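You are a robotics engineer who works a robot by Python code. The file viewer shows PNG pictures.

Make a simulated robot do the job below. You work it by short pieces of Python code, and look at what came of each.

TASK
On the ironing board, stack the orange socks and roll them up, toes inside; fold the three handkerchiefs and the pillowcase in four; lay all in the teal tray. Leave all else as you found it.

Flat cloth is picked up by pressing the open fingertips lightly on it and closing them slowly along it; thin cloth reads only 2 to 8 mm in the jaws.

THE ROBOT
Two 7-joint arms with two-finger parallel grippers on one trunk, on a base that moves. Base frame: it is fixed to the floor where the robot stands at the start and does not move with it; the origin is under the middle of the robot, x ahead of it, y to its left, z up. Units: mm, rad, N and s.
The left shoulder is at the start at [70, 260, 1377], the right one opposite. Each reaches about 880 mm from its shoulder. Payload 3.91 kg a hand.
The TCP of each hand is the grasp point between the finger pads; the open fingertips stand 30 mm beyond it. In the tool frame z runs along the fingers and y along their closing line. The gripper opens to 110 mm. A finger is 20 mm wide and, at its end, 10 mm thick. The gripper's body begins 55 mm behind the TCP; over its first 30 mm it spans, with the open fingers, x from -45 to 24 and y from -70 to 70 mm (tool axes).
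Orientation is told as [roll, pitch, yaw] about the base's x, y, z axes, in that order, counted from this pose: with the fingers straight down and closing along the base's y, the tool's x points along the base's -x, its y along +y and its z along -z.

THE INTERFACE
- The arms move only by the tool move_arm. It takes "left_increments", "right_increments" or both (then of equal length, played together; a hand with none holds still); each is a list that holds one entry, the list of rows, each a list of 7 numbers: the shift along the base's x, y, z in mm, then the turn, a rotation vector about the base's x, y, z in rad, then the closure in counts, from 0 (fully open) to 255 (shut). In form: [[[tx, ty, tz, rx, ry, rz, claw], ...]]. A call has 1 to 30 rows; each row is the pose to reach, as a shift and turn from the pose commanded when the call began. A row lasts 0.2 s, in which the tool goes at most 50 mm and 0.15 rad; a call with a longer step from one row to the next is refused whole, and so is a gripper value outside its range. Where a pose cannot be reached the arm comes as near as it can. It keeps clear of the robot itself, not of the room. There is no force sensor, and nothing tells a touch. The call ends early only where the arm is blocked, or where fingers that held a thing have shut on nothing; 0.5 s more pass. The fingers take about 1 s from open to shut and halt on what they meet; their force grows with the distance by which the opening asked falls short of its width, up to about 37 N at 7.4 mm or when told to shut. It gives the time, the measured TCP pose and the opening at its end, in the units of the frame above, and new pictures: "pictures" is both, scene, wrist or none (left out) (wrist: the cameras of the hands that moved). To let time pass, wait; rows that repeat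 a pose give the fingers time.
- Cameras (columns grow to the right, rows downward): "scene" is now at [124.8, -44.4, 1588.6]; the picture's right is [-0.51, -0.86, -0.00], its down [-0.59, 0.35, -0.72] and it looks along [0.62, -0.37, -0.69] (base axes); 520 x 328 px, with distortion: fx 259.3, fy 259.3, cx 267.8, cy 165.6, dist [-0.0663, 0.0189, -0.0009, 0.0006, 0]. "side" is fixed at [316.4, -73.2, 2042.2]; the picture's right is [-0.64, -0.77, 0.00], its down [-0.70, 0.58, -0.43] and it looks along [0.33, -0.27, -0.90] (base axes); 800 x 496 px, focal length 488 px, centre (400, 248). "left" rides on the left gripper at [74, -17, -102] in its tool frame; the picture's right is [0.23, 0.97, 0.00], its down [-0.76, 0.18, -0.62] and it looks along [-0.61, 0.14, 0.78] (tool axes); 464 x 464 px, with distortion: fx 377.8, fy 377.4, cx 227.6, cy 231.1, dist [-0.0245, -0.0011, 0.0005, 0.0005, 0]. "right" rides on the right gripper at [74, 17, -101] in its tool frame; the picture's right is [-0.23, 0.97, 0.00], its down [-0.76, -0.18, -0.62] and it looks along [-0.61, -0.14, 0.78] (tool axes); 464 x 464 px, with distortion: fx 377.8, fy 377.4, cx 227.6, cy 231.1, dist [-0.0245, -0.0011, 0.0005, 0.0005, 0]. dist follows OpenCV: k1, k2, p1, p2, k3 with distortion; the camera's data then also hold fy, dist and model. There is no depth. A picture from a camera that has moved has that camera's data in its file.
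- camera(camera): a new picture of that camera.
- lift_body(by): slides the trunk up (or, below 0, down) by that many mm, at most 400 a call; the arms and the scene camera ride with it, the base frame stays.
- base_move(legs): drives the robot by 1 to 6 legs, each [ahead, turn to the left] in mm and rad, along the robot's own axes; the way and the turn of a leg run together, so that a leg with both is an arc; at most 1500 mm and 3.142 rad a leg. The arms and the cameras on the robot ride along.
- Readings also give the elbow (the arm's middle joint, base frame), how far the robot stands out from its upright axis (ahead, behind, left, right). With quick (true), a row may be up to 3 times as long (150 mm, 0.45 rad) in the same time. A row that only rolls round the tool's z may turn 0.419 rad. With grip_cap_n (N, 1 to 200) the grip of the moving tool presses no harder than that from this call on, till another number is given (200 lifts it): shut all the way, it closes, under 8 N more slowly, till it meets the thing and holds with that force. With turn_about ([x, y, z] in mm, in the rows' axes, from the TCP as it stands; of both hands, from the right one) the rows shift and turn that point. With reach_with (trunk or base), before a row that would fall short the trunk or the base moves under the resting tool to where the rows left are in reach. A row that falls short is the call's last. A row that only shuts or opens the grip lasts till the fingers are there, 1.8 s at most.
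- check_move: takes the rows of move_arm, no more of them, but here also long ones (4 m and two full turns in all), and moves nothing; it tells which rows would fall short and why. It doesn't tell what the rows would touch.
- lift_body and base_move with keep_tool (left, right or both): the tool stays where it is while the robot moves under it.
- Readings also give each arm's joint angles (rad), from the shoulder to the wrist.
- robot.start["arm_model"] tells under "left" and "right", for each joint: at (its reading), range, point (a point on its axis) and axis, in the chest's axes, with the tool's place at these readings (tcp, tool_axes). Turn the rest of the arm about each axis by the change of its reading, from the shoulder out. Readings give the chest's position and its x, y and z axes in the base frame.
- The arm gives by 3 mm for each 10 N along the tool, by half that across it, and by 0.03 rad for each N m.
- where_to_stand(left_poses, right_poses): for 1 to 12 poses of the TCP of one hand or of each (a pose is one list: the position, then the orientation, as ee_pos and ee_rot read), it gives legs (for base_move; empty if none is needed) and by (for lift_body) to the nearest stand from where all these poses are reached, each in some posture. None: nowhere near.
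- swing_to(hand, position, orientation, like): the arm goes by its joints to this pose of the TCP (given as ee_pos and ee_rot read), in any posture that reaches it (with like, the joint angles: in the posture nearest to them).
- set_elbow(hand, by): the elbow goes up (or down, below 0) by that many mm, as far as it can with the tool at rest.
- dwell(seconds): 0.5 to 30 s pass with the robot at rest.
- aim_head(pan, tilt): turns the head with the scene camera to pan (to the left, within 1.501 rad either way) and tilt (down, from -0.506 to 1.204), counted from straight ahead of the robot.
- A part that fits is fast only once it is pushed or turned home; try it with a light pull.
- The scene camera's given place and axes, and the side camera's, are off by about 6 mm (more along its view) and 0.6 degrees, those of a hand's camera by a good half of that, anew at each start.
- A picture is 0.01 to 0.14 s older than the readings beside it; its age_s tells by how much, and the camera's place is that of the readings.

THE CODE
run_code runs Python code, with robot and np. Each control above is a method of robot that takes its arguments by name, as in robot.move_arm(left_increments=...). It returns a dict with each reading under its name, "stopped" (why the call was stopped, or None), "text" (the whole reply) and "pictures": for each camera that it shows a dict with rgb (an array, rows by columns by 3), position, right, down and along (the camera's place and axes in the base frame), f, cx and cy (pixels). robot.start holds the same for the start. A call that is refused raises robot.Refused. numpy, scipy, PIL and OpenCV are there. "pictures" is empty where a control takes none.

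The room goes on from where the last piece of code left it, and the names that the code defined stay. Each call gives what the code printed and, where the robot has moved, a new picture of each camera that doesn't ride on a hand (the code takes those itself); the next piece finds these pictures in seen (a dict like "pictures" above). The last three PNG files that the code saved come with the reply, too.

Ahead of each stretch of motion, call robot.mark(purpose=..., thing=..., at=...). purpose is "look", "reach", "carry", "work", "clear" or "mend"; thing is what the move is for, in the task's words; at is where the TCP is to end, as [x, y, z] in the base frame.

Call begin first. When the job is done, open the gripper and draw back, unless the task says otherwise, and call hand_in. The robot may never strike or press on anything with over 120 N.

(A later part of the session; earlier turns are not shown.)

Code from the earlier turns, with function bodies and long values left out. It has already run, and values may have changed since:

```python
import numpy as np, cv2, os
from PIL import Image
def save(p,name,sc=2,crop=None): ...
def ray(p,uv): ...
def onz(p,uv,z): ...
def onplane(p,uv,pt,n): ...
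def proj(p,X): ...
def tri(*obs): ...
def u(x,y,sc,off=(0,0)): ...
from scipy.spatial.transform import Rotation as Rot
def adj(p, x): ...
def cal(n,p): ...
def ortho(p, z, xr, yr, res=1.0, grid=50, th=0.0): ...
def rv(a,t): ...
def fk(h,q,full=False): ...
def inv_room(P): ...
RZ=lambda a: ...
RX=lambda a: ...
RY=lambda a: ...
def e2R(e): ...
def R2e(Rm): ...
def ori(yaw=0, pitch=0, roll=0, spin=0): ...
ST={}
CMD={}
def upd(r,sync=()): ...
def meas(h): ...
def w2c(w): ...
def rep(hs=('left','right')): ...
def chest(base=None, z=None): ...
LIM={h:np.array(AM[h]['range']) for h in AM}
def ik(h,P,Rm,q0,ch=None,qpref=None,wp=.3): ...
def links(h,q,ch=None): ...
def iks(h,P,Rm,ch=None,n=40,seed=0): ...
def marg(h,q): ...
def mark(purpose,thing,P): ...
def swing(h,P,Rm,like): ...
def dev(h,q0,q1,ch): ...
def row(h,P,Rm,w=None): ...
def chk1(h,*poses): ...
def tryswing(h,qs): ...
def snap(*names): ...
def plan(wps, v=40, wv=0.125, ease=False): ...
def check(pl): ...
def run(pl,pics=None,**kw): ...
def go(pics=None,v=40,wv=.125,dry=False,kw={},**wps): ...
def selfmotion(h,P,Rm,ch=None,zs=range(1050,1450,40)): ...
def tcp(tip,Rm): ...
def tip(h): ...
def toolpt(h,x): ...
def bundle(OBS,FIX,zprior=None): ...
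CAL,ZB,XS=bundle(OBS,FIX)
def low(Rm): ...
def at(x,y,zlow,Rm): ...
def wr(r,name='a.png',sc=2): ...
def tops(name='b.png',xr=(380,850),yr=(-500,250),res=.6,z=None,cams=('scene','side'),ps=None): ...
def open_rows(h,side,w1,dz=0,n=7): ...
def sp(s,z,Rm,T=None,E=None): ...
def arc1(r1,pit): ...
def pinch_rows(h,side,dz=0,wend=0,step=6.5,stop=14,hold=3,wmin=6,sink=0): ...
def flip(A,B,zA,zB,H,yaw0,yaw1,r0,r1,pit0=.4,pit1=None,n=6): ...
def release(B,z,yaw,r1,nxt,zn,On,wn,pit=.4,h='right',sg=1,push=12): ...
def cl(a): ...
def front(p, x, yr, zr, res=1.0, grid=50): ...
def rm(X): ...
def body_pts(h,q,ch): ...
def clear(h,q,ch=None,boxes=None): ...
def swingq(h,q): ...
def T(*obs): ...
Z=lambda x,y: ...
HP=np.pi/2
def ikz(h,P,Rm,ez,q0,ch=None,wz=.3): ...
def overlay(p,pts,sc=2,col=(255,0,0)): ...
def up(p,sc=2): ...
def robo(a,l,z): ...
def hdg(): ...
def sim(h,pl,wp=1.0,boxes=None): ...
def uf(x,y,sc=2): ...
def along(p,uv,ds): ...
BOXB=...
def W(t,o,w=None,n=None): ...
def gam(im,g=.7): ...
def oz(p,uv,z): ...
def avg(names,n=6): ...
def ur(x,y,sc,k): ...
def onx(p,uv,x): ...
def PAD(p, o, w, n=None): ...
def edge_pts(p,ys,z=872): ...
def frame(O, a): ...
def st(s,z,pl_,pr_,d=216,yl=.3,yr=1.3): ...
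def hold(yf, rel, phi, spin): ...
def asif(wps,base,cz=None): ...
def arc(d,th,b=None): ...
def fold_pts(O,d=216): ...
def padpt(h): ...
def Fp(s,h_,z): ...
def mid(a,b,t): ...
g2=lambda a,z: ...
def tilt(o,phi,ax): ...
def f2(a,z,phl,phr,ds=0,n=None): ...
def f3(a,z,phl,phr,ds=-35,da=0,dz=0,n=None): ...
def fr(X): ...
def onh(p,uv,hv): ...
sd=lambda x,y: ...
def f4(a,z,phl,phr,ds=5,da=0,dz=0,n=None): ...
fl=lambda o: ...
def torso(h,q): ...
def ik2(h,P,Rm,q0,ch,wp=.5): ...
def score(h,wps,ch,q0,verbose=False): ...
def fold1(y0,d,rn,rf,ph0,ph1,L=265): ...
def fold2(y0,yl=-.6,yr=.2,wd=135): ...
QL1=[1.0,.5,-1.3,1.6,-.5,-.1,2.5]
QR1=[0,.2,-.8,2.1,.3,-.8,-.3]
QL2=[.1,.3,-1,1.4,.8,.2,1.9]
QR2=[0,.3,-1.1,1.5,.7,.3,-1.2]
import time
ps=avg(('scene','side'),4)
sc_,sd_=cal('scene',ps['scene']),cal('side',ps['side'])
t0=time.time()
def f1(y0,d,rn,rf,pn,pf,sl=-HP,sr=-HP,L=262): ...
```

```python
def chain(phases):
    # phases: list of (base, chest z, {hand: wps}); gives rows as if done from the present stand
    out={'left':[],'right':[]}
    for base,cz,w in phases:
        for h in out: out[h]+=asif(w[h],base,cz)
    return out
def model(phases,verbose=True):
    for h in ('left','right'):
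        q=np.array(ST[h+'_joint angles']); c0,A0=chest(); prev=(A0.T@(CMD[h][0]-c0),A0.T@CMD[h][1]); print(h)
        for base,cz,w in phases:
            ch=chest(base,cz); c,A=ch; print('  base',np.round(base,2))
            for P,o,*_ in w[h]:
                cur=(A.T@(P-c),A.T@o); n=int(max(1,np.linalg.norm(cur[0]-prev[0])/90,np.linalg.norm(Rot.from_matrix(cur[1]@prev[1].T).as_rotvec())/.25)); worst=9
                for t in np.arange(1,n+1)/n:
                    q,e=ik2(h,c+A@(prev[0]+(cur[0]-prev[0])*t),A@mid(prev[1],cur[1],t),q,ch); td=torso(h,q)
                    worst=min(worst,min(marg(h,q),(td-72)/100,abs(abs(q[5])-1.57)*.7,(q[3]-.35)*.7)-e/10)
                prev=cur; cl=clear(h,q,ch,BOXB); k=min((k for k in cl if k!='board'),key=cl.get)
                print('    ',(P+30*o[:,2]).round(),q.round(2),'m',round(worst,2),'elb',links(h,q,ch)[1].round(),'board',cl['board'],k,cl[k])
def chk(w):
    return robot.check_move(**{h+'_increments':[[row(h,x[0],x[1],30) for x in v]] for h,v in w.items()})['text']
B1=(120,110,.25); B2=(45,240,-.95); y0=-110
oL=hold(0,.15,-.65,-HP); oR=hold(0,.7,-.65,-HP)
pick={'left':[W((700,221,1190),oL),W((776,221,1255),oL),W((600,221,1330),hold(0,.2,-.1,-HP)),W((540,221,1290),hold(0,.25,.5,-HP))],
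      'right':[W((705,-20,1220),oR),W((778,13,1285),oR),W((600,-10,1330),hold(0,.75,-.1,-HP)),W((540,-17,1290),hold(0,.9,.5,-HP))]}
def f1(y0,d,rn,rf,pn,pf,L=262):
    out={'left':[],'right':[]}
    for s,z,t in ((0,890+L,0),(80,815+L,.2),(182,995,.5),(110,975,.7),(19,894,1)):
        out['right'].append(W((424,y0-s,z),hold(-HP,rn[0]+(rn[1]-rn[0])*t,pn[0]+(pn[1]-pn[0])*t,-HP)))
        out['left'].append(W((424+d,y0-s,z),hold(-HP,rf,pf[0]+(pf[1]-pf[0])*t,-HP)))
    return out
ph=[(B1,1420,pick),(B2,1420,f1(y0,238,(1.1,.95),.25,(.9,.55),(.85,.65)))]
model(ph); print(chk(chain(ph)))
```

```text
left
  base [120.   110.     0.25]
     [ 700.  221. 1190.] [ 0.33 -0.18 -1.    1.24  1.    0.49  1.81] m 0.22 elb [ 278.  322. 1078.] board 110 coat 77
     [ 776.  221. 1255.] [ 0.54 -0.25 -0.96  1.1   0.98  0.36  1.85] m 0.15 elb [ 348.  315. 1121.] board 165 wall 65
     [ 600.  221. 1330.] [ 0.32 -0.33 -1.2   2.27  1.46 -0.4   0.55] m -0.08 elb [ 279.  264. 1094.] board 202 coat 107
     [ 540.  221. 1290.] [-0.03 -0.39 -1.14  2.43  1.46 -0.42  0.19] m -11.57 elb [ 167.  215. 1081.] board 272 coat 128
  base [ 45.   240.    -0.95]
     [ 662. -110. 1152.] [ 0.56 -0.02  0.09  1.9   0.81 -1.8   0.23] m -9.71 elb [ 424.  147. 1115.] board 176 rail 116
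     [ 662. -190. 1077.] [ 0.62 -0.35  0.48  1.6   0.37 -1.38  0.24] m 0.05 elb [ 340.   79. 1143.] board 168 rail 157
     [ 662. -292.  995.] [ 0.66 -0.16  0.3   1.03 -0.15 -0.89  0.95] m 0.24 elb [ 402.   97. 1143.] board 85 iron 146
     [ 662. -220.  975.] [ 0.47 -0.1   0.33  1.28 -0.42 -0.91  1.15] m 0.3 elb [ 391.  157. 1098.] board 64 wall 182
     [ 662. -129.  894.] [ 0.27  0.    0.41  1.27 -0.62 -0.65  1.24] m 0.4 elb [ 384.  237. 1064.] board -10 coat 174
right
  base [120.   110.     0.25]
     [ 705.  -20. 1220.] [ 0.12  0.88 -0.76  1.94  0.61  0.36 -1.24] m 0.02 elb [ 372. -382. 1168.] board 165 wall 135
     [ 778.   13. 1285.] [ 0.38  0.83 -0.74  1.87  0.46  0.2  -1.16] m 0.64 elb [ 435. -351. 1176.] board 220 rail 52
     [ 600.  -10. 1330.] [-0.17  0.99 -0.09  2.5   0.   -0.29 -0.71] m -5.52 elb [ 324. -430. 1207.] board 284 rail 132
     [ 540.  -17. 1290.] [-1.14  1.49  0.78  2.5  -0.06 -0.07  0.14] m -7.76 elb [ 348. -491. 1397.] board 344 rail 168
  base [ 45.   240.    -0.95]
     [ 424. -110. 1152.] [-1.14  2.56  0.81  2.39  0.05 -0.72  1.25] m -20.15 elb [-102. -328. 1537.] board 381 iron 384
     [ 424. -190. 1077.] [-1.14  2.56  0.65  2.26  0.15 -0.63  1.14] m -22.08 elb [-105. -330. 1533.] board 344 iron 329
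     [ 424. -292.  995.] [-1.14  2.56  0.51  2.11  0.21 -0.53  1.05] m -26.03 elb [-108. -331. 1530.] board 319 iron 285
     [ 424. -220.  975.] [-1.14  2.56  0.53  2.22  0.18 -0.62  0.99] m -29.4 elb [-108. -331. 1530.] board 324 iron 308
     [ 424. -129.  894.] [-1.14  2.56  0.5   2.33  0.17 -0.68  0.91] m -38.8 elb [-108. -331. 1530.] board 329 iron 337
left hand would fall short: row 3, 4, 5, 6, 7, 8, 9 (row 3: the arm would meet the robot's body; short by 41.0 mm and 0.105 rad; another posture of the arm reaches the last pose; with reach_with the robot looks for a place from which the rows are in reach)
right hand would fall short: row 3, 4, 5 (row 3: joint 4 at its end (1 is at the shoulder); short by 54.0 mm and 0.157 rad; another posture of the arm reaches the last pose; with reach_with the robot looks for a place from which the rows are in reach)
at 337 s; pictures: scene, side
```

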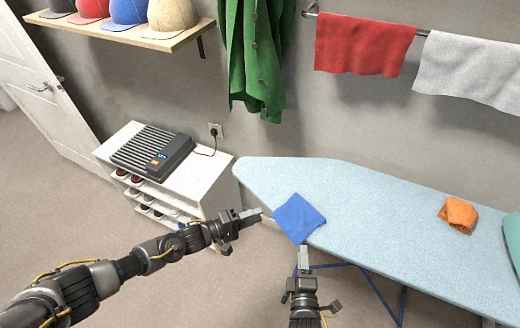

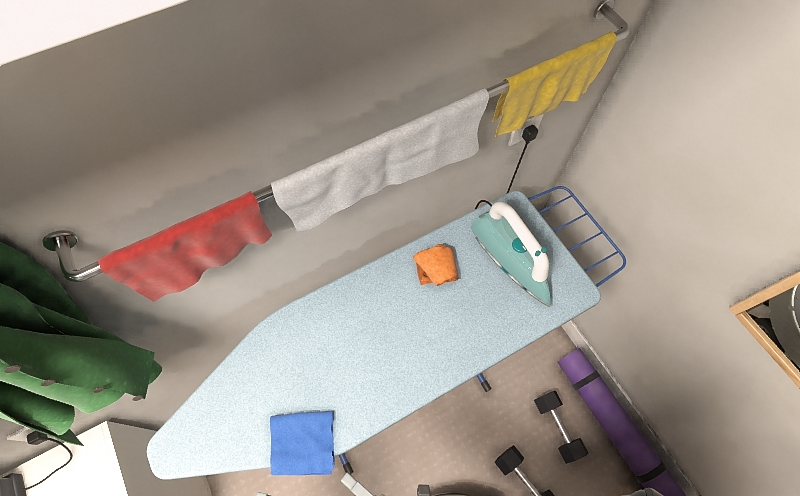

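```python
B1=arc(135,-.22); print(B1); B2=(45,235,-.95); y0=-115
pick={'left':[W((700,221,1190),oL),W((776,221,1255),oL),W((690,221,1235),hold(0,.2,-.4,-HP)),W((600,221,1200),hold(0,.25,.3,-HP))],
      'right':[W((705,-20,1220),oR),W((778,13,1285),oR),W((690,-5,1245),hold(0,.75,-.4,-HP)),W((600,-17,1200),hold(0,.9,.3,-HP))]}
ph=[(B1,1420,pick),(B2,1420,f1(y0,238,(1.1,.95),.25,(.9,.55),(.85,.65)))]
model(ph); print(chk(chain(ph)))
```

```text
(np.float64(75.95904586571548), np.float64(21.519245843609262), np.float64(0.224))
left
  base [75.96 21.52  0.22]
     [ 700.  221. 1190.] [ 0.36 -0.08 -0.74  1.26  0.77  0.51  1.83] m 0.32 elb [ 246.  275. 1076.] board 112 coat 77
     [ 776.  221. 1255.] [ 0.58 -0.14 -0.74  1.1   0.78  0.41  1.89] m 0.26 elb [ 320.  270. 1122.] board 168 wall 65
     [ 690.  221. 1235.] [ 0.37  0.01 -0.88  1.66  0.87 -0.04  1.6 ] m 0.41 elb [ 243.  306. 1075.] board 182 coat 85
     [ 600.  221. 1200.] [ 0.26 -0.26 -0.82  2.19  1.46 -0.74  0.46] m 0.0 elb [ 224.  201. 1078.] board 226 coat 105
  base [ 45.   235.    -0.95]
     [ 662. -115. 1152.] [ 0.56 -0.01  0.06  1.89  0.85 -1.8   0.21] m 0.06 elb [ 429.  144. 1116.] board 176 rail 116
     [ 662. -195. 1077.] [ 0.62 -0.35  0.48  1.6   0.37 -1.38  0.24] m 0.05 elb [ 340.   74. 1143.] board 168 rail 157
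     [ 662. -297.  995.] [ 0.66 -0.17  0.3   1.03 -0.15 -0.89  0.94] m 0.23 elb [ 402.   92. 1143.] board 85 iron 141
     [ 662. -225.  975.] [ 0.47 -0.1   0.34  1.28 -0.42 -0.91  1.15] m 0.3 elb [ 391.  152. 1098.] board 64 wall 182
     [ 662. -134.  894.] [ 0.27  0.    0.41  1.27 -0.62 -0.65  1.24] m 0.4 elb [ 384.  231. 1064.] board -10 coat 178
right
  base [75.96 21.52  0.22]
     [ 705.  -20. 1220.] [ 0.37  0.66 -0.89  1.78  0.53  0.27 -1.31] m 0.33 elb [ 378. -395. 1135.] board 161 iron 107
     [ 778.   13. 1285.] [ 0.6   0.58 -0.87  1.66  0.4   0.17 -1.23] m 0.85 elb [ 440. -356. 1159.] board 219 rail 52
     [ 690.   -5. 1245.] [ 0.41  0.74 -0.9   2.03  0.42 -0.11 -1.18] m 0.49 elb [ 386. -417. 1156.] board 218 iron 109
     [ 600.  -17. 1200.] [ 0.49  1.01 -0.99  2.37  0.07 -0.53 -0.4 ] m 0.14 elb [ 386. -489. 1231.] board 265 iron 165
  base [ 45.   235.    -0.95]
     [ 424. -115. 1152.] [ 0.53  0.14 -1.24  2.06  0.53 -1.1  -0.49] m 0.21 elb [ -28. -149. 1098.] board 244 iron 353
     [ 424. -195. 1077.] [ 0.54  0.27 -1.18  1.84  0.27 -0.82 -0.25] m 0.52 elb [ -69. -181. 1107.] board 167 iron 256
     [ 424. -297.  995.] [ 0.59  0.3  -1.18  1.45  0.22 -0.48 -0.21] m 0.7 elb [ -70. -197. 1118.] board 83 iron 153
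     [ 424. -225.  975.] [ 0.48  0.21 -1.28  1.49  0.49 -0.55 -0.45] m 0.61 elb [ -61. -151. 1091.] board 62 iron 223
     [ 424. -134.  894.] [ 0.32  0.   -1.41  1.18  0.78 -0.34 -0.62] m 0.4 elb [ -29.  -56. 1063.] board 0 iron 314
left hand would fall short: row 4, 5, 6, 7, 8, 9 (row 4: the arm would meet the robot's body; short by 11.0 mm and 0.087 rad; another posture of the arm reaches the last pose; with reach_with the robot looks for a place from which the rows are in reach)
at 337 s; pictures: scene, side
```

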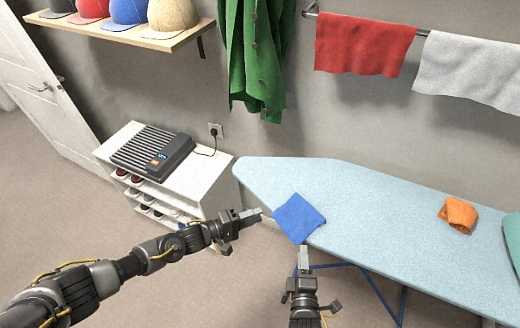

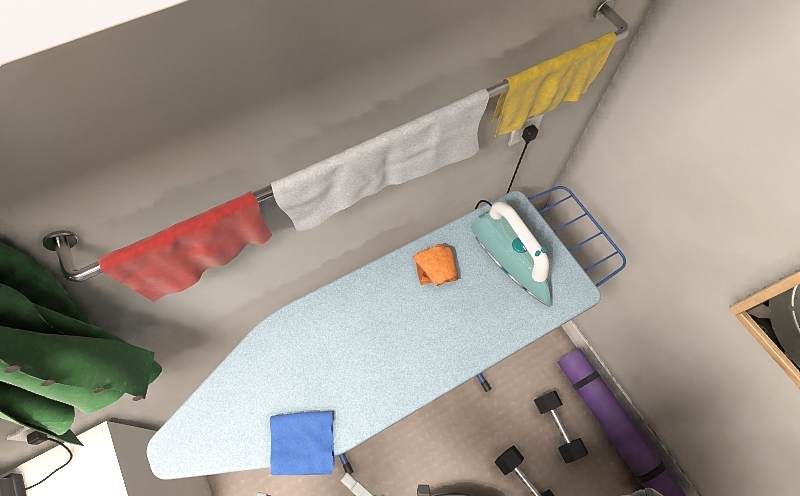

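```python
oL=hold(0,-.1,-.65,-HP)
pick={'left':[W((700,221,1190),oL),W((776,221,1255),oL),W((690,225,1235),hold(0,-.2,-.4,-HP)),W((600,240,1200),hold(-.25,-.15,.25,-HP))],
      'right':[W((705,-20,1220),oR),W((778,13,1285),oR),W((680,0,1245),hold(0,.75,-.4,-HP)),W((560,8,1200),hold(-.25,.9,.25,-HP))]}
for rf,pf in ((.15,(.85,.65)),(.3,(.65,.65))):
    ph=[(B1,1420,pick),(B2,1420,f1(y0,238,(1.1,.95),rf,(.9,.55),pf))]
    model(ph); print(chk(chain(ph)))
```

```text
left
  base [75.96 21.52  0.22]
     [ 700.  221. 1190.] [ 0.36  0.07 -0.71  1.35  0.48  0.52  1.8 ] m 0.47 elb [ 235.  332. 1073.] board 110 coat 52
     [ 776.  221. 1255.] [ 0.57  0.02 -0.71  1.21  0.48  0.43  1.87] m 0.42 elb [ 309.  328. 1115.] board 168 coat 40
     [ 690.  225. 1235.] [ 0.38  0.27 -0.77  1.76  0.38 -0.03  1.82] m 0.67 elb [ 224.  404. 1085.] board 183 coat 40
     [ 600.  240. 1200.] [ 0.5   0.65 -0.73  2.24 -0.31 -0.77  2.61] m 0.27 elb [ 204.  537. 1156.] board 272 coat 87
  base [ 45.   235.    -0.95]
     [ 662. -115. 1152.] [ 0.8   0.68 -0.37  1.75 -1.46 -0.65  2.99] m -0.44 elb [ 622.  271. 1232.] board 242 coat 4
     [ 662. -195. 1077.] [ 0.77  0.54 -0.49  1.47 -1.04 -0.71  2.6 ] m 0.39 elb [ 590.  231. 1199.] board 168 coat 52
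     [ 662. -297.  995.] [ 0.84  0.29 -0.61  0.91 -0.59 -0.5   2.15] m 0.39 elb [ 540.  146. 1193.] board 85 iron 141
     [ 662. -225.  975.] [ 0.6   0.39 -0.43  1.2  -0.62 -0.55  2.11] m 0.59 elb [ 535.  224. 1143.] board 64 coat 91
     [ 662. -134.  894.] [ 0.35  0.48 -0.4   1.24 -0.48 -0.31  2.  ] m 0.62 elb [ 516.  309. 1110.] board -10 coat 68
right
  base [75.96 21.52  0.22]
     [ 705.  -20. 1220.] [ 0.37  0.66 -0.89  1.78  0.53  0.27 -1.31] m 0.33 elb [ 378. -395. 1135.] board 161 iron 107
     [ 778.   13. 1285.] [ 0.6   0.58 -0.87  1.66  0.4   0.17 -1.23] m 0.85 elb [ 440. -356. 1159.] board 219 rail 52
     [ 680.    0. 1245.] [ 0.39  0.73 -0.9   2.05  0.43 -0.12 -1.2 ] m 0.46 elb [ 383. -415. 1152.] board 216 iron 108
     [ 560.    8. 1200.] [-0.07  0.35 -0.45  2.5   0.   -0.87 -1.09] m -0.31 elb [ 231. -329. 1059.] board 208 iron 231
  base [ 45.   235.    -0.95]
     [ 424. -115. 1152.] [ 0.29 -0.01 -0.95  2.06  0.38 -1.07 -0.75] m 0.17 elb [ -29.  -56. 1062.] board 244 iron 353
     [ 424. -195. 1077.] [ 0.36  0.16 -0.91  1.84  0.13 -0.8  -0.45] m 0.54 elb [ -69. -118. 1074.] board 167 iron 256
     [ 424. -297.  995.] [ 0.45  0.22 -0.91  1.46  0.1  -0.46 -0.4 ] m 0.62 elb [ -69. -155. 1092.] board 83 iron 153
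     [ 424. -225.  975.] [ 0.37  0.16 -1.08  1.5   0.39 -0.5  -0.6 ] m 0.56 elb [ -66. -114. 1073.] board 62 iron 223
     [ 424. -134.  894.] [ 0.26 -0.02 -1.28  1.19  0.72 -0.28 -0.72] m 0.35 elb [ -35.  -37. 1057.] board 0 iron 314
every row is in reach
left
  base [75.96 21.52  0.22]
     [ 700.  221. 1190.] [ 0.36  0.07 -0.71  1.35  0.48  0.52  1.8 ] m 0.47 elb [ 235.  332. 1073.] board 110 coat 52
     [ 776.  221. 1255.] [ 0.57  0.02 -0.71  1.21  0.48  0.43  1.87] m 0.42 elb [ 309.  328. 1115.] board 168 coat 40
     [ 690.  225. 1235.] [ 0.38  0.27 -0.77  1.76  0.38 -0.03  1.82] m 0.67 elb [ 224.  404. 1085.] board 183 coat 40
     [ 600.  240. 1200.] [ 0.5   0.65 -0.73  2.24 -0.31 -0.77  2.61] m 0.27 elb [ 204.  537. 1156.] board 272 coat 87
  base [ 45.   235.    -0.95]
     [ 662. -115. 1152.] [ 0.6   0.74 -0.38  1.94 -1.05 -0.81  2.87] m 0.13 elb [ 607.  321. 1200.] board 239 coat -23
     [ 662. -195. 1077.] [ 0.56  0.5  -0.41  1.62 -0.65 -0.82  2.34] m 0.52 elb [ 553.  263. 1148.] board 164 coat 51
     [ 662. -297.  995.] [ 0.71  0.27 -0.59  1.06 -0.3  -0.57  2.02] m 0.49 elb [ 516.  166. 1156.] board 83 iron 143
     [ 662. -225.  975.] [ 0.51  0.36 -0.46  1.3  -0.33 -0.62  1.99] m 0.67 elb [ 511.  237. 1120.] board 63 coat 100
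     [ 662. -134.  894.] [ 0.29  0.46 -0.45  1.33 -0.24 -0.43  1.95] m 0.68 elb [ 497.  316. 1098.] board -10 coat 85
right
  base [75.96 21.52  0.22]
     [ 705.  -20. 1220.] [ 0.37  0.66 -0.89  1.78  0.53  0.27 -1.31] m 0.33 elb [ 378. -395. 1135.] board 161 iron 107
     [ 778.   13. 1285.] [ 0.6   0.58 -0.87  1.66  0.4   0.17 -1.23] m 0.85 elb [ 440. -356. 1159.] board 219 rail 52
     [ 680.    0. 1245.] [ 0.39  0.73 -0.9   2.05  0.43 -0.12 -1.2 ] m 0.46 elb [ 383. -415. 1152.] board 216 iron 108
     [ 560.    8. 1200.] [-0.07  0.35 -0.45  2.5   0.   -0.87 -1.09] m -0.31 elb [ 231. -329. 1059.] board 208 iron 231
  base [ 45.   235.    -0.95]
     [ 424. -115. 1152.] [ 0.29 -0.01 -0.95  2.06  0.38 -1.07 -0.75] m 0.17 elb [ -29.  -56. 1062.] board 244 iron 353
     [ 424. -195. 1077.] [ 0.36  0.16 -0.91  1.84  0.13 -0.8  -0.45] m 0.54 elb [ -69. -118. 1074.] board 167 iron 256
     [ 424. -297.  995.] [ 0.45  0.22 -0.91  1.46  0.1  -0.46 -0.4 ] m 0.62 elb [ -69. -155. 1092.] board 83 iron 153
     [ 424. -225.  975.] [ 0.37  0.16 -1.08  1.5   0.39 -0.5  -0.6 ] m 0.56 elb [ -66. -114. 1073.] board 62 iron 223
     [ 424. -134.  894.] [ 0.26 -0.02 -1.28  1.19  0.72 -0.28 -0.72] m 0.35 elb [ -35.  -37. 1057.] board 0 iron 314
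every row is in reach
at 337 s; pictures: scene, side
```

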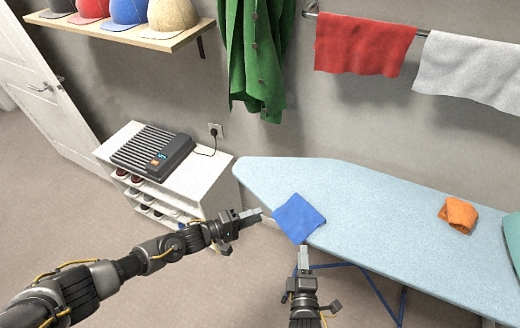

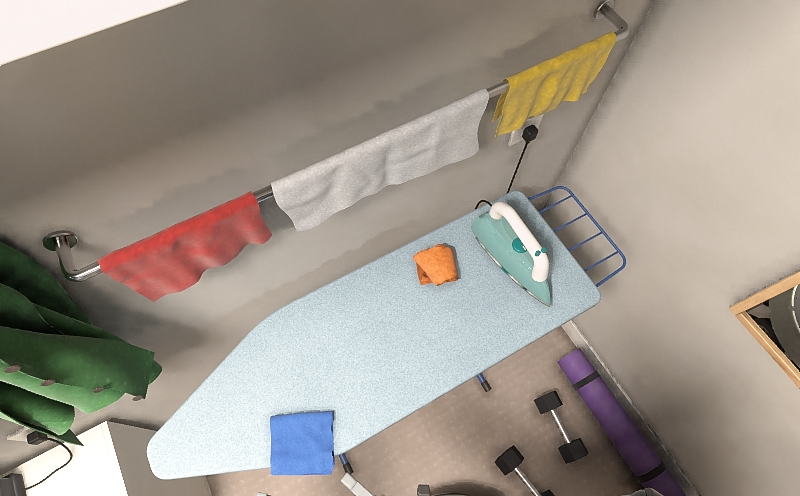

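```python
PH=-.7
oL=hold(0,-.05,PH,-HP); oR=hold(0,.7,PH,-HP)
up=np.array([np.cos(-PH),0,np.sin(-PH)]); nrm=np.array([-np.sin(-PH),0,np.cos(-PH)])
gL=np.array([775,221,1232])+17*up; gR=np.array([775,16,1261])+17*up
preL=PAD(gL-85*oL[:,2]-6*nrm,oL,60); preR=PAD(gR-85*oR[:,2]-6*nrm,oR,60)
wl=asif([preL],B1); wr=asif([preR],B1)
print(wl[0][0],wr[0][0])
wl=[(CMD['left'][0]+[-5,5,70],mid(CMD['left'][1],wl[0][1],.15),36)]+wl
wr=[(CMD['right'][0]+[-5,-5,70],mid(CMD['right'][1],wr[0][1],.15),36)]+wr
pl=go(left=wl,right=wr,dry=True)
qs={h:sim(h,pl,boxes=BOXB)[-1] for h in ('left','right')}
for t in (.25,.5,.75,1):
    b=arc(135*t,-.22*t); print(np.round(b,2),[clear(h,qs[h],chest(b),BOXB) for h in qs])
```

```text
[ 497.9525  310.478  1187.3155] [ 580.1894   37.0004 1233.6446]
12 rows: every row is in reach
left model end q [ 0.38  0.03 -0.69  1.31  0.53  0.56  1.81] err 0.0 clear {'board': 36, 'iron': 669, 'rail': 291, 'wall': 320, 'coat': 95} elbow [  52.  305. 1078.]
right model end q [ 0.39  0.68 -0.8   1.77  0.46  0.3  -1.29] err 0.0 clear {'board': 64, 'iron': 148, 'rail': 206, 'wall': 246, 'coat': 261} elbow [ 341. -368. 1143.]
[-20.46  -9.     0.39] [{'board': 131, 'iron': 654, 'rail': 252, 'wall': 271, 'coat': 53}, {'board': 181, 'iron': 137, 'rail': 179, 'wall': 211, 'coat': 282}]
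[11.1   2.94  0.33] [{'board': 124, 'iron': 639, 'rail': 216, 'wall': 224, 'coat': 43}, {'board': 181, 'iron': 126, 'rail': 154, 'wall': 178, 'coat': 307}]
[43.27 13.12  0.28] [{'board': 117, 'iron': 622, 'rail': 182, 'wall': 177, 'coat': 32}, {'board': 181, 'iron': 116, 'rail': 130, 'wall': 146, 'coat': 333}]
[75.96 21.52  0.22] [{'board': 117, 'iron': 603, 'rail': 155, 'wall': 132, 'coat': 51}, {'board': 181, 'iron': 106, 'rail': 110, 'wall': 116, 'coat': 361}]
at 337 s; pictures: scene, side
```

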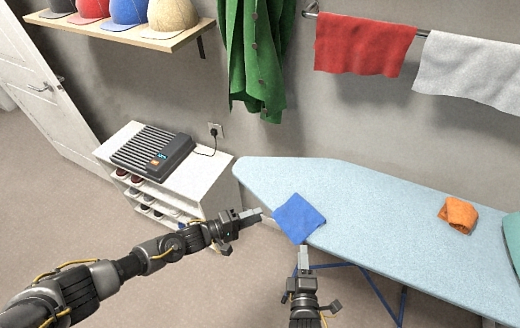

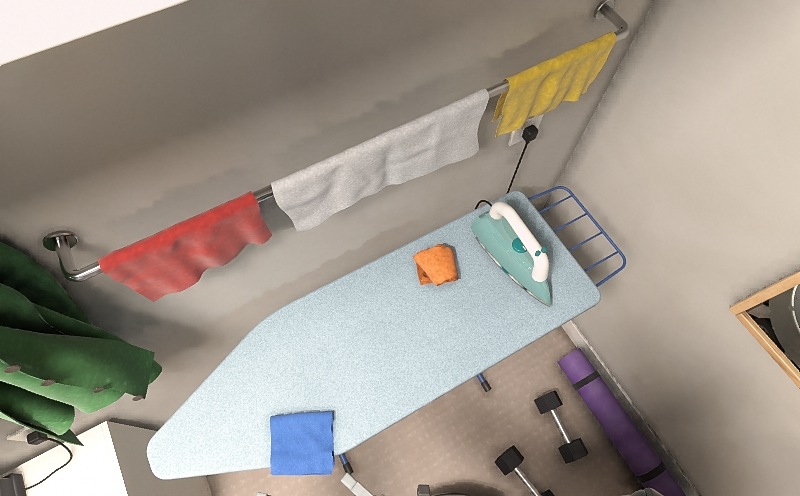

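```python
mark('reach','red handkerchief',gR-30*oR[:,2])
go(left=wl,right=wr)
upd(robot.base_move(legs=[[135,-.22]]),('left','right')); rep(); print(chest()[0],hdg())
ps=avg(('scene','side','left','right'),3)
def upr(p,sc=2,g=1): return cv2.resize(np.ascontiguousarray(np.rot90(gam(p['rgb'],g),-1)),None,fx=sc,fy=sc,interpolation=cv2.INTER_CUBIC)
Image.fromarray(upr(ps['left'])).save('a.png'); Image.fromarray(upr(ps['right'])).save('b.png')
```

```text
left pos [ 499.4  309.2 1186. ] err [ 1.5 -1.3 -1.3] rot err [ 0.005  0.    -0.003] w 59.6 q [ 0.43  0.05 -0.78  1.27  0.64  0.55  1.89] elbow [  59.  314. 1084.]
right pos [ 581.3   36.3 1233.1] err [ 1.1 -0.7 -0.5] rot err [-0.006  0.004  0.002] w 59.6 q [ 0.48  0.74 -0.99  1.76  0.61  0.26 -1.23] elbow [ 363. -375. 1164.]
t 340.8 stopped None chest z 1420.3
left pos [ 687.6  228.  1187.4] err [0. 0. 0.] rot err [0. 0. 0.] w 59.6 q [ 0.43  0.05 -0.78  1.27  0.64  0.55  1.89] elbow [ 259.  328. 1084.]
right pos [ 708.3  -56.8 1233.8] err [0. 0. 0.] rot err [0. 0. 0.] w 59.6 q [ 0.48  0.73 -0.99  1.76  0.61  0.27 -1.23] elbow [ 407. -410. 1164.]
t 342.9 stopped None chest z 1420.3
[  77.7233   14.2248 1420.3   ] 0.234
at 343 s; pictures: scene, side, a.png, b.png
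```

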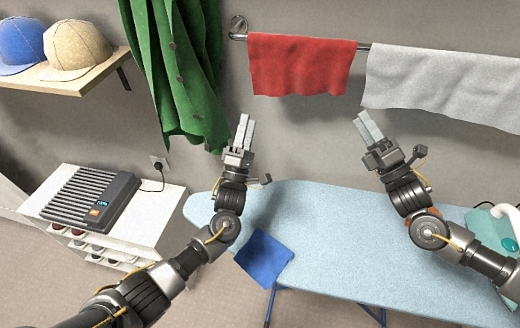

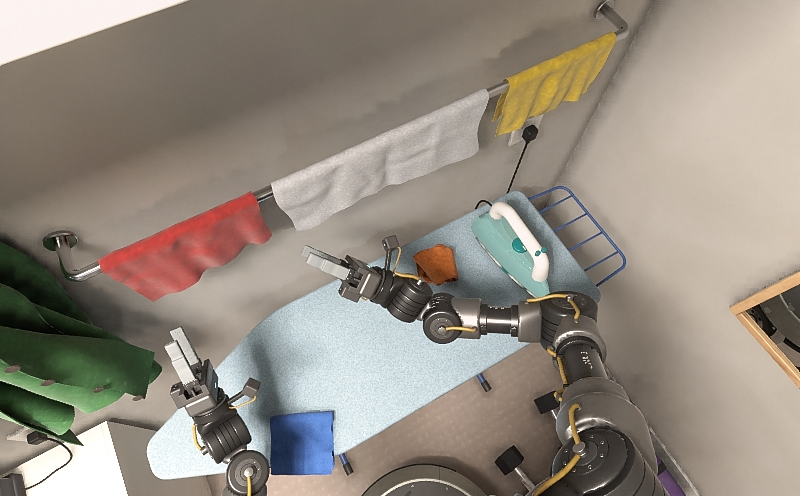

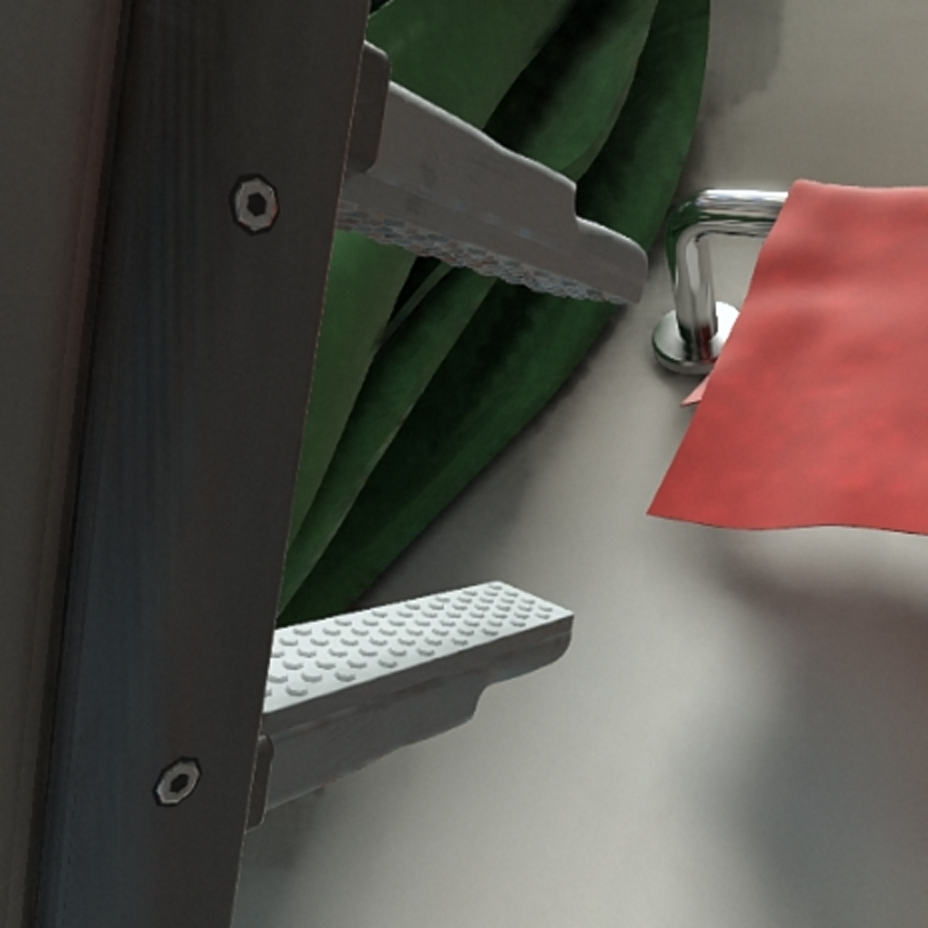

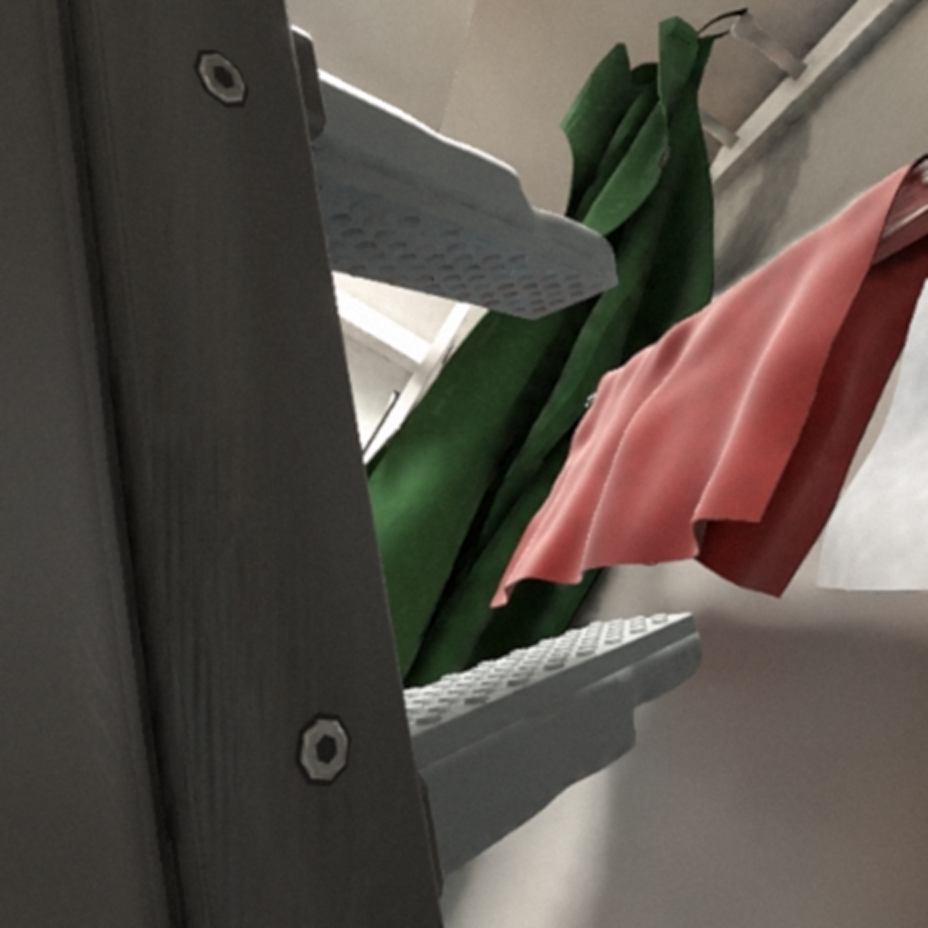

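```python
sc_,sd_=cal('scene',ps['scene']),cal('side',ps['side']); L_,R_=ps['left'],ps['right']
print(CAL.keys())
save(sc_,'a.png',7,(240,20,380,120))
print('left corner',T((L_,ur(647,514,2,-1)),(R_,ur(492,606,2,-1))),T((L_,ur(647,514,2,-1)),(sd_,u(307,602,2))))
print('right front',T((R_,ur(760,521,2,-1)),(sd_,u(960,325,5,(80,170)))))
for x in (790,800,810,820): print(x,onx(R_,ur(779,597,2,-1),x).round(1))
print('white',T((R_,ur(818,586,2,-1)),(sd_,u(596,462,2))))
```

```text
dict_keys(['scene', 'side', 'left', 'right'])
left corner (array([ 779.5,  237.3, 1238. ]), [0.3, 0.3]) (array([ 773.3,  233.2, 1234.4]), [1.5, 1.5])
right front (array([ 780.4,    0.3, 1268.6]), [3.6, 3.6])
790 [ 790.   -12.2 1252. ]
800 [ 800.     5.6 1257.4]
810 [ 810.    23.4 1262.9]
820 [ 820.    41.2 1268.3]
white (array([ 776.4,  -43.8, 1247. ]), [2.2, 2.2])
at 343 s; pictures: a.png
```

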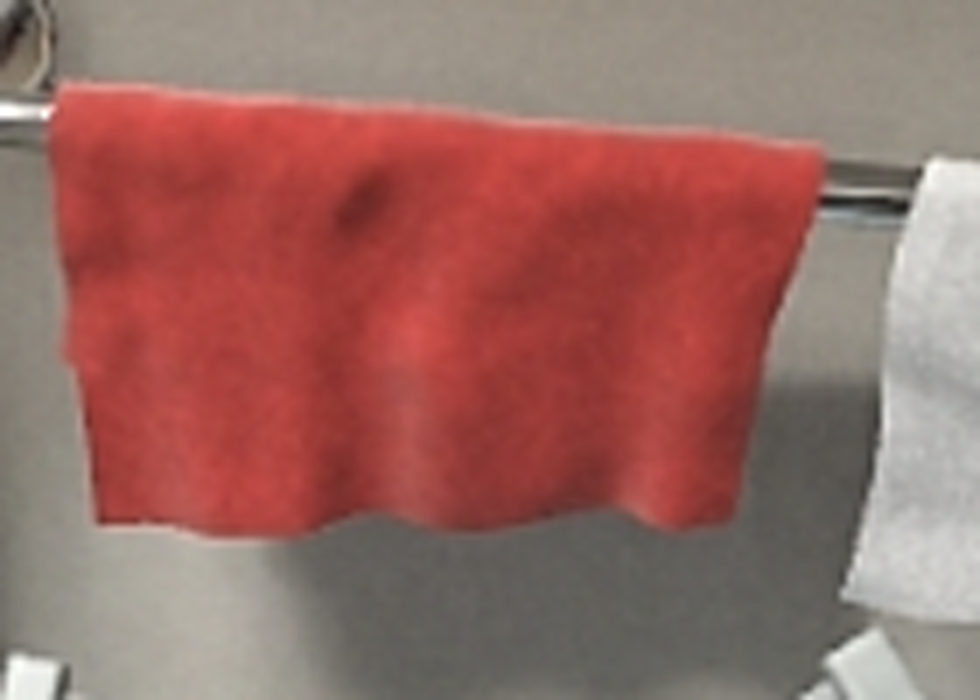

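```python
L_,R_=cal('left',ps['left']),cal('right',ps['right'])
oL_=(L_,ur(647,514,2,-1)); oR_=(R_,ur(492,606,2,-1)); os_=(sd_,u(307,602,2)); oc_=(sc_,u(98,522,7,(240,20)))
print('left corner',T(oL_,oR_),T(oL_,os_),T(oL_,oc_),T(oL_,oR_,os_,oc_))
a=(R_,ur(760,521,2,-1)); b=(sd_,u(960,325,5,(80,170))); c=(sc_,u(733,522,7,(240,20)))
print('right front',T(a,b),T(a,c),T(b,c))
a=(R_,ur(694,522,2,-1)); b=(sd_,u(912,372,5,(80,170))); c=(sc_,u(675,533,7,(240,20)))
print('bulge',T(a,b),T(a,c),T(b,c))
for x in (790,800,810,820): print(x,onx(R_,ur(779,597,2,-1),x).round(1),onx(R_,ur(700,555,2,-1),x).round(1))
print('back left',T((L_,ur(682,405,2,-1)),(sc_,u(64,362,7,(240,20)))))
print('white',T((R_,ur(818,586,2,-1)),(sd_,u(596,462,2))),T((R_,ur(818,586,2,-1)),(sc_,u(843,598,7,(240,20)))))
```

```text
left corner (array([ 773.4,  231.9, 1235.6]), [0.1, 0.1]) (array([ 773.3,  231.6, 1235.4]), [0.2, 0.2]) (array([ 771.8,  231.8, 1234.6]), [0.5, 0.5]) (array([ 773. ,  231.8, 1235.1]), [0.2, 0.7, 0.6, 1.3])
right front (array([ 776.9,    2.5, 1267.5]), [0.6, 0.6]) (array([ 776. ,    2.7, 1266.6]), [0.7, 0.7]) (array([ 779.9,    2.5, 1263.4]), [0.2, 0.2])
bulge (array([ 769.8,   24.1, 1265.1]), [0.1, 0.1]) (array([ 768.6,   21.8, 1263.9]), [0.6, 0.6]) (array([ 771.3,   23.1, 1261.8]), [1.2, 1.2])
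790 [ 790.     4.8 1253.5] [ 790.    58.  1267.9]
800 [ 800.    22.5 1258.8] [ 800.    81.1 1274.7]
810 [ 810.    40.2 1264.1] [ 810.   104.2 1281.5]
820 [ 820.    57.8 1269.4] [ 820.   127.3 1288.2]
back left (array([ 789.9,  246.5, 1288.9]), [0.9, 0.9])
white (array([ 772.4,  -41.2, 1246.7]), [2.2, 2.2]) (array([ 770.6,  -39.7, 1245.5]), [0.5, 0.5])
at 343 s; pictures: none, as the robot has not moved
```

```python
gL=np.array([773,220,1236])+17*up; gR=np.array([772,15.5,1265])+16*up
mark('reach','red handkerchief',gR-30*oR[:,2])
r=go(left=[PAD(gL-30*oL[:,2]-5*nrm,oL,56,2),PAD(gL-2*nrm,oL,50,2)],right=[PAD(gR-30*oR[:,2]-5*nrm,oR,56),PAD(gR-2*nrm,oR,50)])
ps=avg(('left','right'),2)
def two(ps,name='a.png',crop=(150,80,464,400),sc=2.5,g=.9):
    ims=[cv2.resize(np.ascontiguousarray(np.rot90(gam(ps[h]['rgb'],g),-1)[crop[1]:crop[3],crop[0]:crop[2]]),None,fx=sc,fy=sc,interpolation=cv2.INTER_CUBIC) for h in ('left','right')]
    Image.fromarray(np.hstack(ims)).save(name)
two(ps)
```

```text
left pos [ 748.   222.1 1245.8] err [-0.3  0.6  0.6] rot err [0.003 0.003 0.001] w 49.6 q [ 0.58 -0.01 -0.74  1.19  0.57  0.46  1.88] elbow [ 313.  317. 1117.]
right pos [ 751.9   -3.6 1278.5] err [0.  0.2 0.4] rot err [-0.001 -0.     0.001] w 49.6 q [ 0.64  0.62 -0.98  1.68  0.51  0.17 -1.23] elbow [ 451. -363. 1171.]
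t 345.4 stopped None chest z 1420.3
at 345 s; pictures: scene, side, a.png
```

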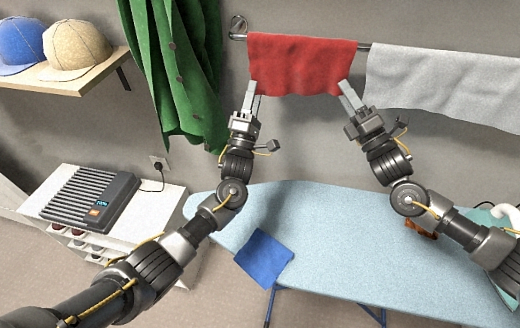

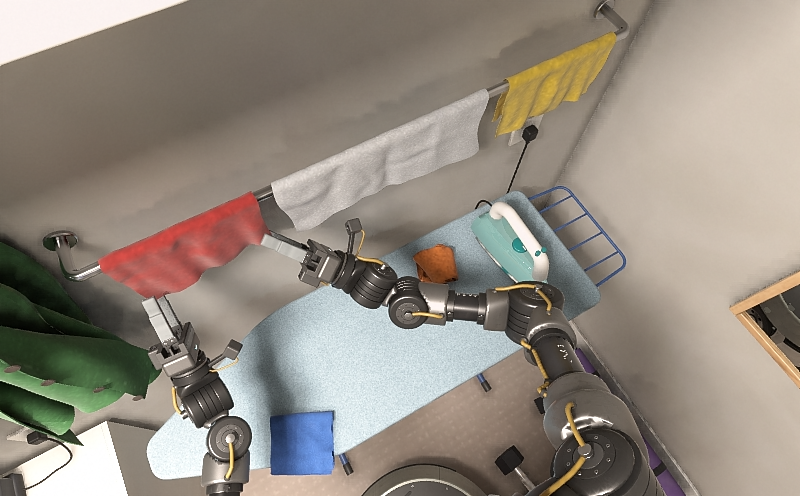

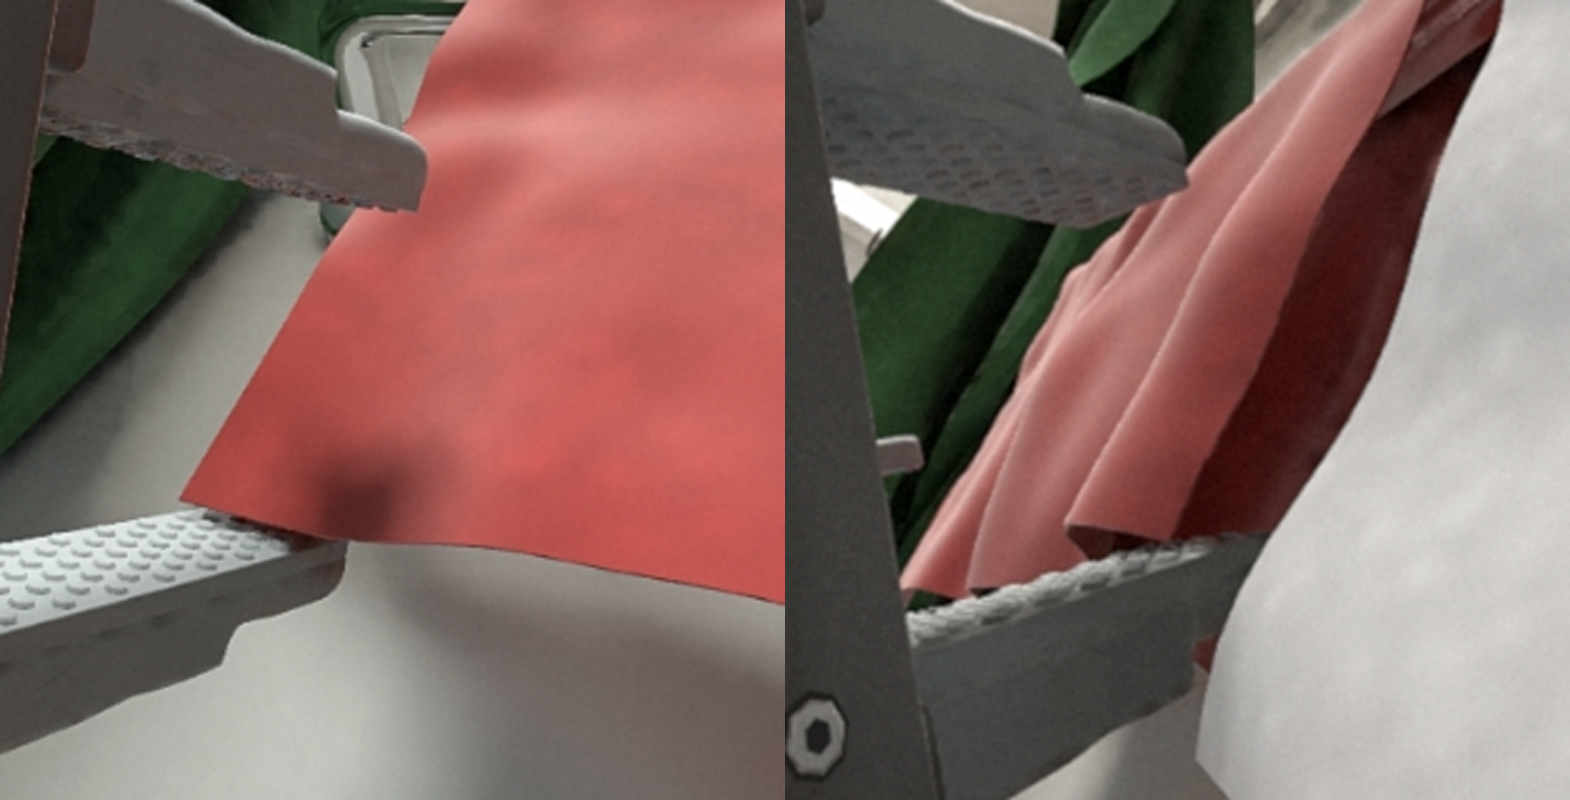

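```python
L2,R2=cal('left',ps['left']),cal('right',ps['right'])
def uw(x,y,h,crop=(150,80,464,400),sc=2.5):
    if h=='right': x-=(crop[2]-crop[0])*sc
    a,b=u(x,y,sc,crop[:2]); return (b,463-a)
def inpad(h,X):
    # depth behind the tip, to the left of the finger's middle, height over the lower pad
    P,o=meas(h); d=o[:,1] if o[2,1]<0 else -o[:,1]; p=P+30*o[:,2]+d*ST[h+'_gripper_width']/2; X=np.array(X,float)-p
    return np.array([-X@o[:,2],X@np.cross(-d,o[:,2]),-X@d]).round(1)
X,e=T((L2,uw(180,498,'left')),oL_,os_); print(X,e,inpad('left',X))
for xy in ((250,518),(320,537),(380,542)):
    X=onx(L2,uw(*xy,'left'),773); print(X.round(1),inpad('left',X))
X,e=T((R2,uw(1172,540,'right')),(R_,ur(760,521,2,-1)),(sd_,u(960,325,5,(80,170)))); print(X,e,inpad('right',X))
X,e=T((R2,uw(1066,522,'right')),(R_,ur(694,522,2,-1)),(sd_,u(912,372,5,(80,170)))); print(X,e,inpad('right',X))
```

```text
[ 772.9  231.8 1236. ] [1.0, 0.7, 0.5] [17.7 10.3  1.3]
[ 773.   220.3 1238. ] [15.8 -1.2  2.7]
[ 773.   208.9 1239.1] [ 14.5 -12.5   3.6]
[ 773.   200.6 1241.5] [ 12.5 -20.7   5.5]
[ 776.5    2.6 1267.7] [0.7, 0.5, 0.9] [17.  -2.9  0.7]
[ 768.7   24.1 1265.7] [1.5, 1.3, 0.4] [ 8.6 18.2  4.2]
at 345 s; pictures: none, as the robot has not moved
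```

```python
def shut(p,o,w0=50,n=4): return [PAD(p,o,14,n),PAD(p,o,0,2),PAD(p,o,0,1)]
r=go(left=shut(gL-1*nrm,oL,n=3),right=shut(gR-1*nrm,oR,n=3))
ps=avg(('left','right'),2); two(ps)
```

```text
left pos [ 763.4  222.4 1227.5] err [ 0.3  0.9 -0.1] rot err [-0.002  0.003  0.002] w 1.9 q [ 0.61 -0.06 -0.7   1.04  0.56  0.56  1.91] elbow [ 325.  301. 1125.]
right pos [ 766.7   -3.3 1261. ] err [0.1 0.5 0.5] rot err [-0.001  0.002  0.   ] w 1.9 q [ 0.64  0.58 -0.98  1.58  0.51  0.24 -1.21] elbow [ 453. -352. 1167.]
t 346.8 stopped None chest z 1420.3
at 348 s; pictures: scene, side, a.png
```

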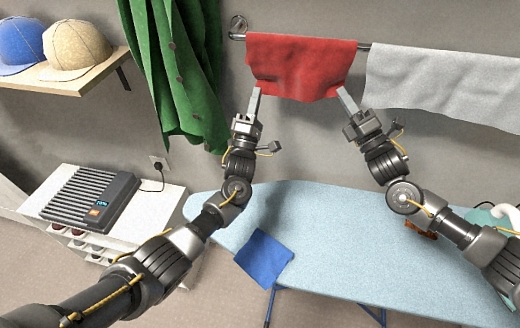

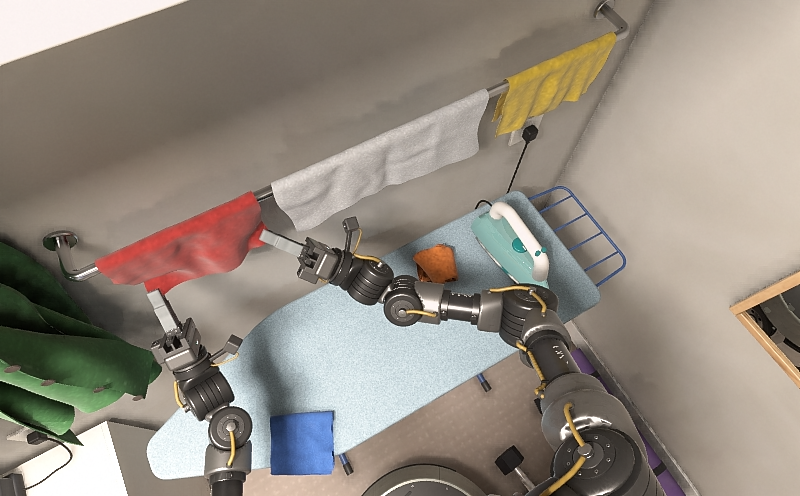

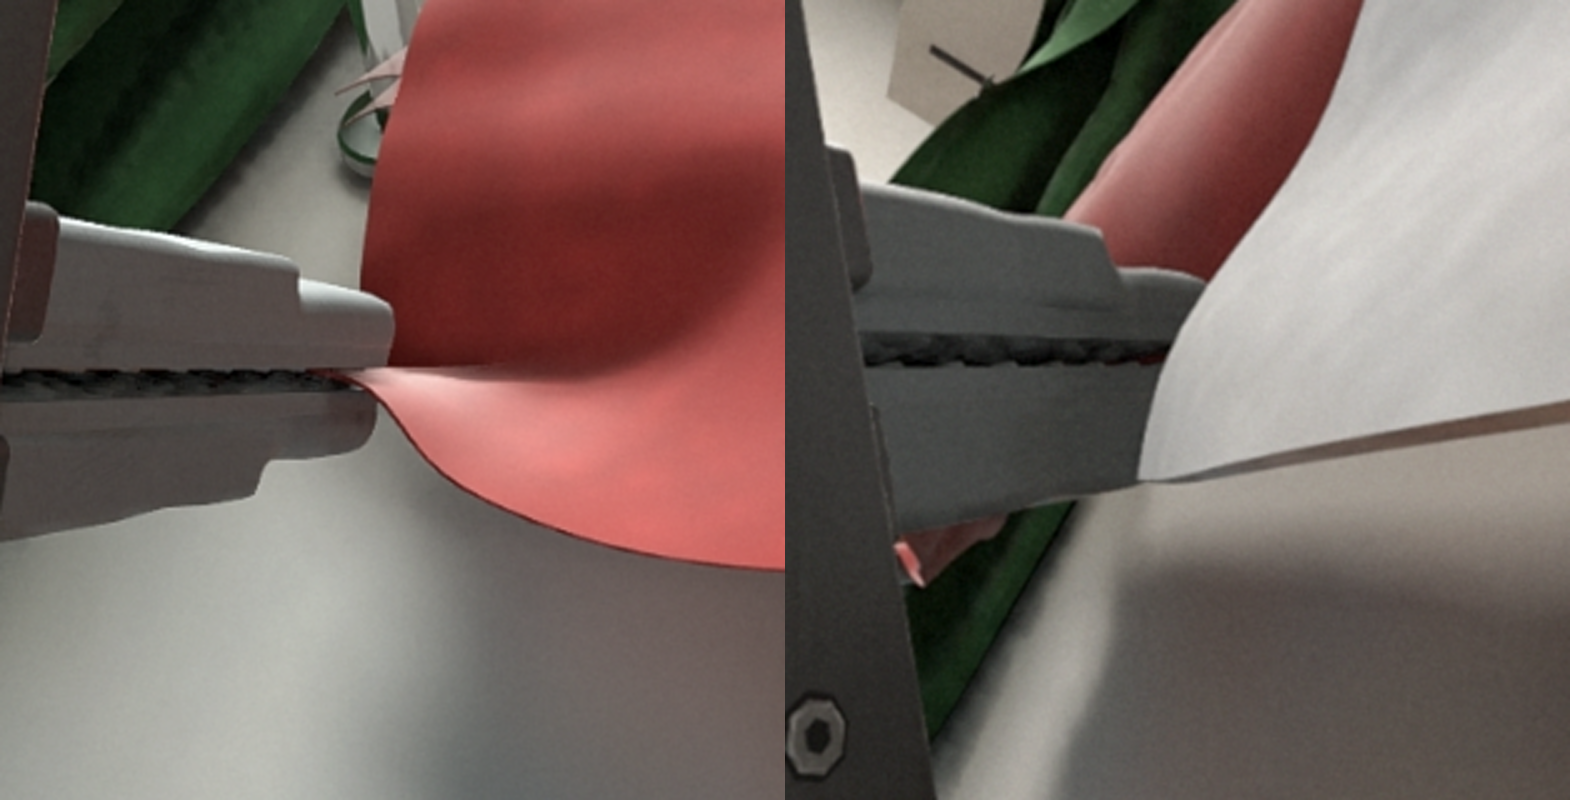

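```python
wl=[W((735,224,1235),hold(0,-.1,-.55,-HP)),W((625,240,1200),hold(-.15,-.15,.2,-HP))]
wr=[W((730,12,1255),hold(0,.72,-.55,-HP)),W((598,20,1200),hold(-.15,.9,.2,-HP))]
pl=go(left=wl,right=wr,v=25,dry=True)
qs={h:sim(h,pl,boxes=BOXB)[-1] for h in ('left','right')}
mark('carry','red handkerchief',wr[-1][0])
r=go(left=wl,right=wr,v=25)
ps=snap('scene','side','left','right'); save(ps['scene'],'a.png',4,(160,20,440,260))
```

```text
10 rows: every row is in reach
left model end q [ 0.47  0.57 -0.76  2.18 -0.09 -0.8   2.39] err 0.0 clear {'board': 156, 'iron': 609, 'rail': 96, 'wall': 73, 'coat': 41} elbow [ 207.  505. 1136.]
right model end q [ 0.38  0.73 -1.05  2.39  0.46 -0.76 -0.94] err 0.0 clear {'board': 203, 'iron': 101, 'rail': 71, 'wall': 74, 'coat': 306} elbow [ 382. -419. 1148.]
left pos [ 597.7  249.6 1206. ] err [0.8 0.8 0.1] rot err [-0.     0.003 -0.002] w 1.9 q [ 0.5   0.59 -0.81  2.18 -0.05 -0.82  2.4 ] elbow [ 213.  515. 1142.]
right pos [ 576.6   -0.9 1204.4] err [ 0.1 -0.4  0.7] rot err [-0.001 -0.003 -0.003] w 1.9 q [ 0.38  0.74 -1.05  2.4   0.45 -0.75 -0.94] elbow [ 380. -420. 1151.]
t 351.0 stopped None chest z 1419.9
at 353 s; pictures: scene, side, a.png
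```

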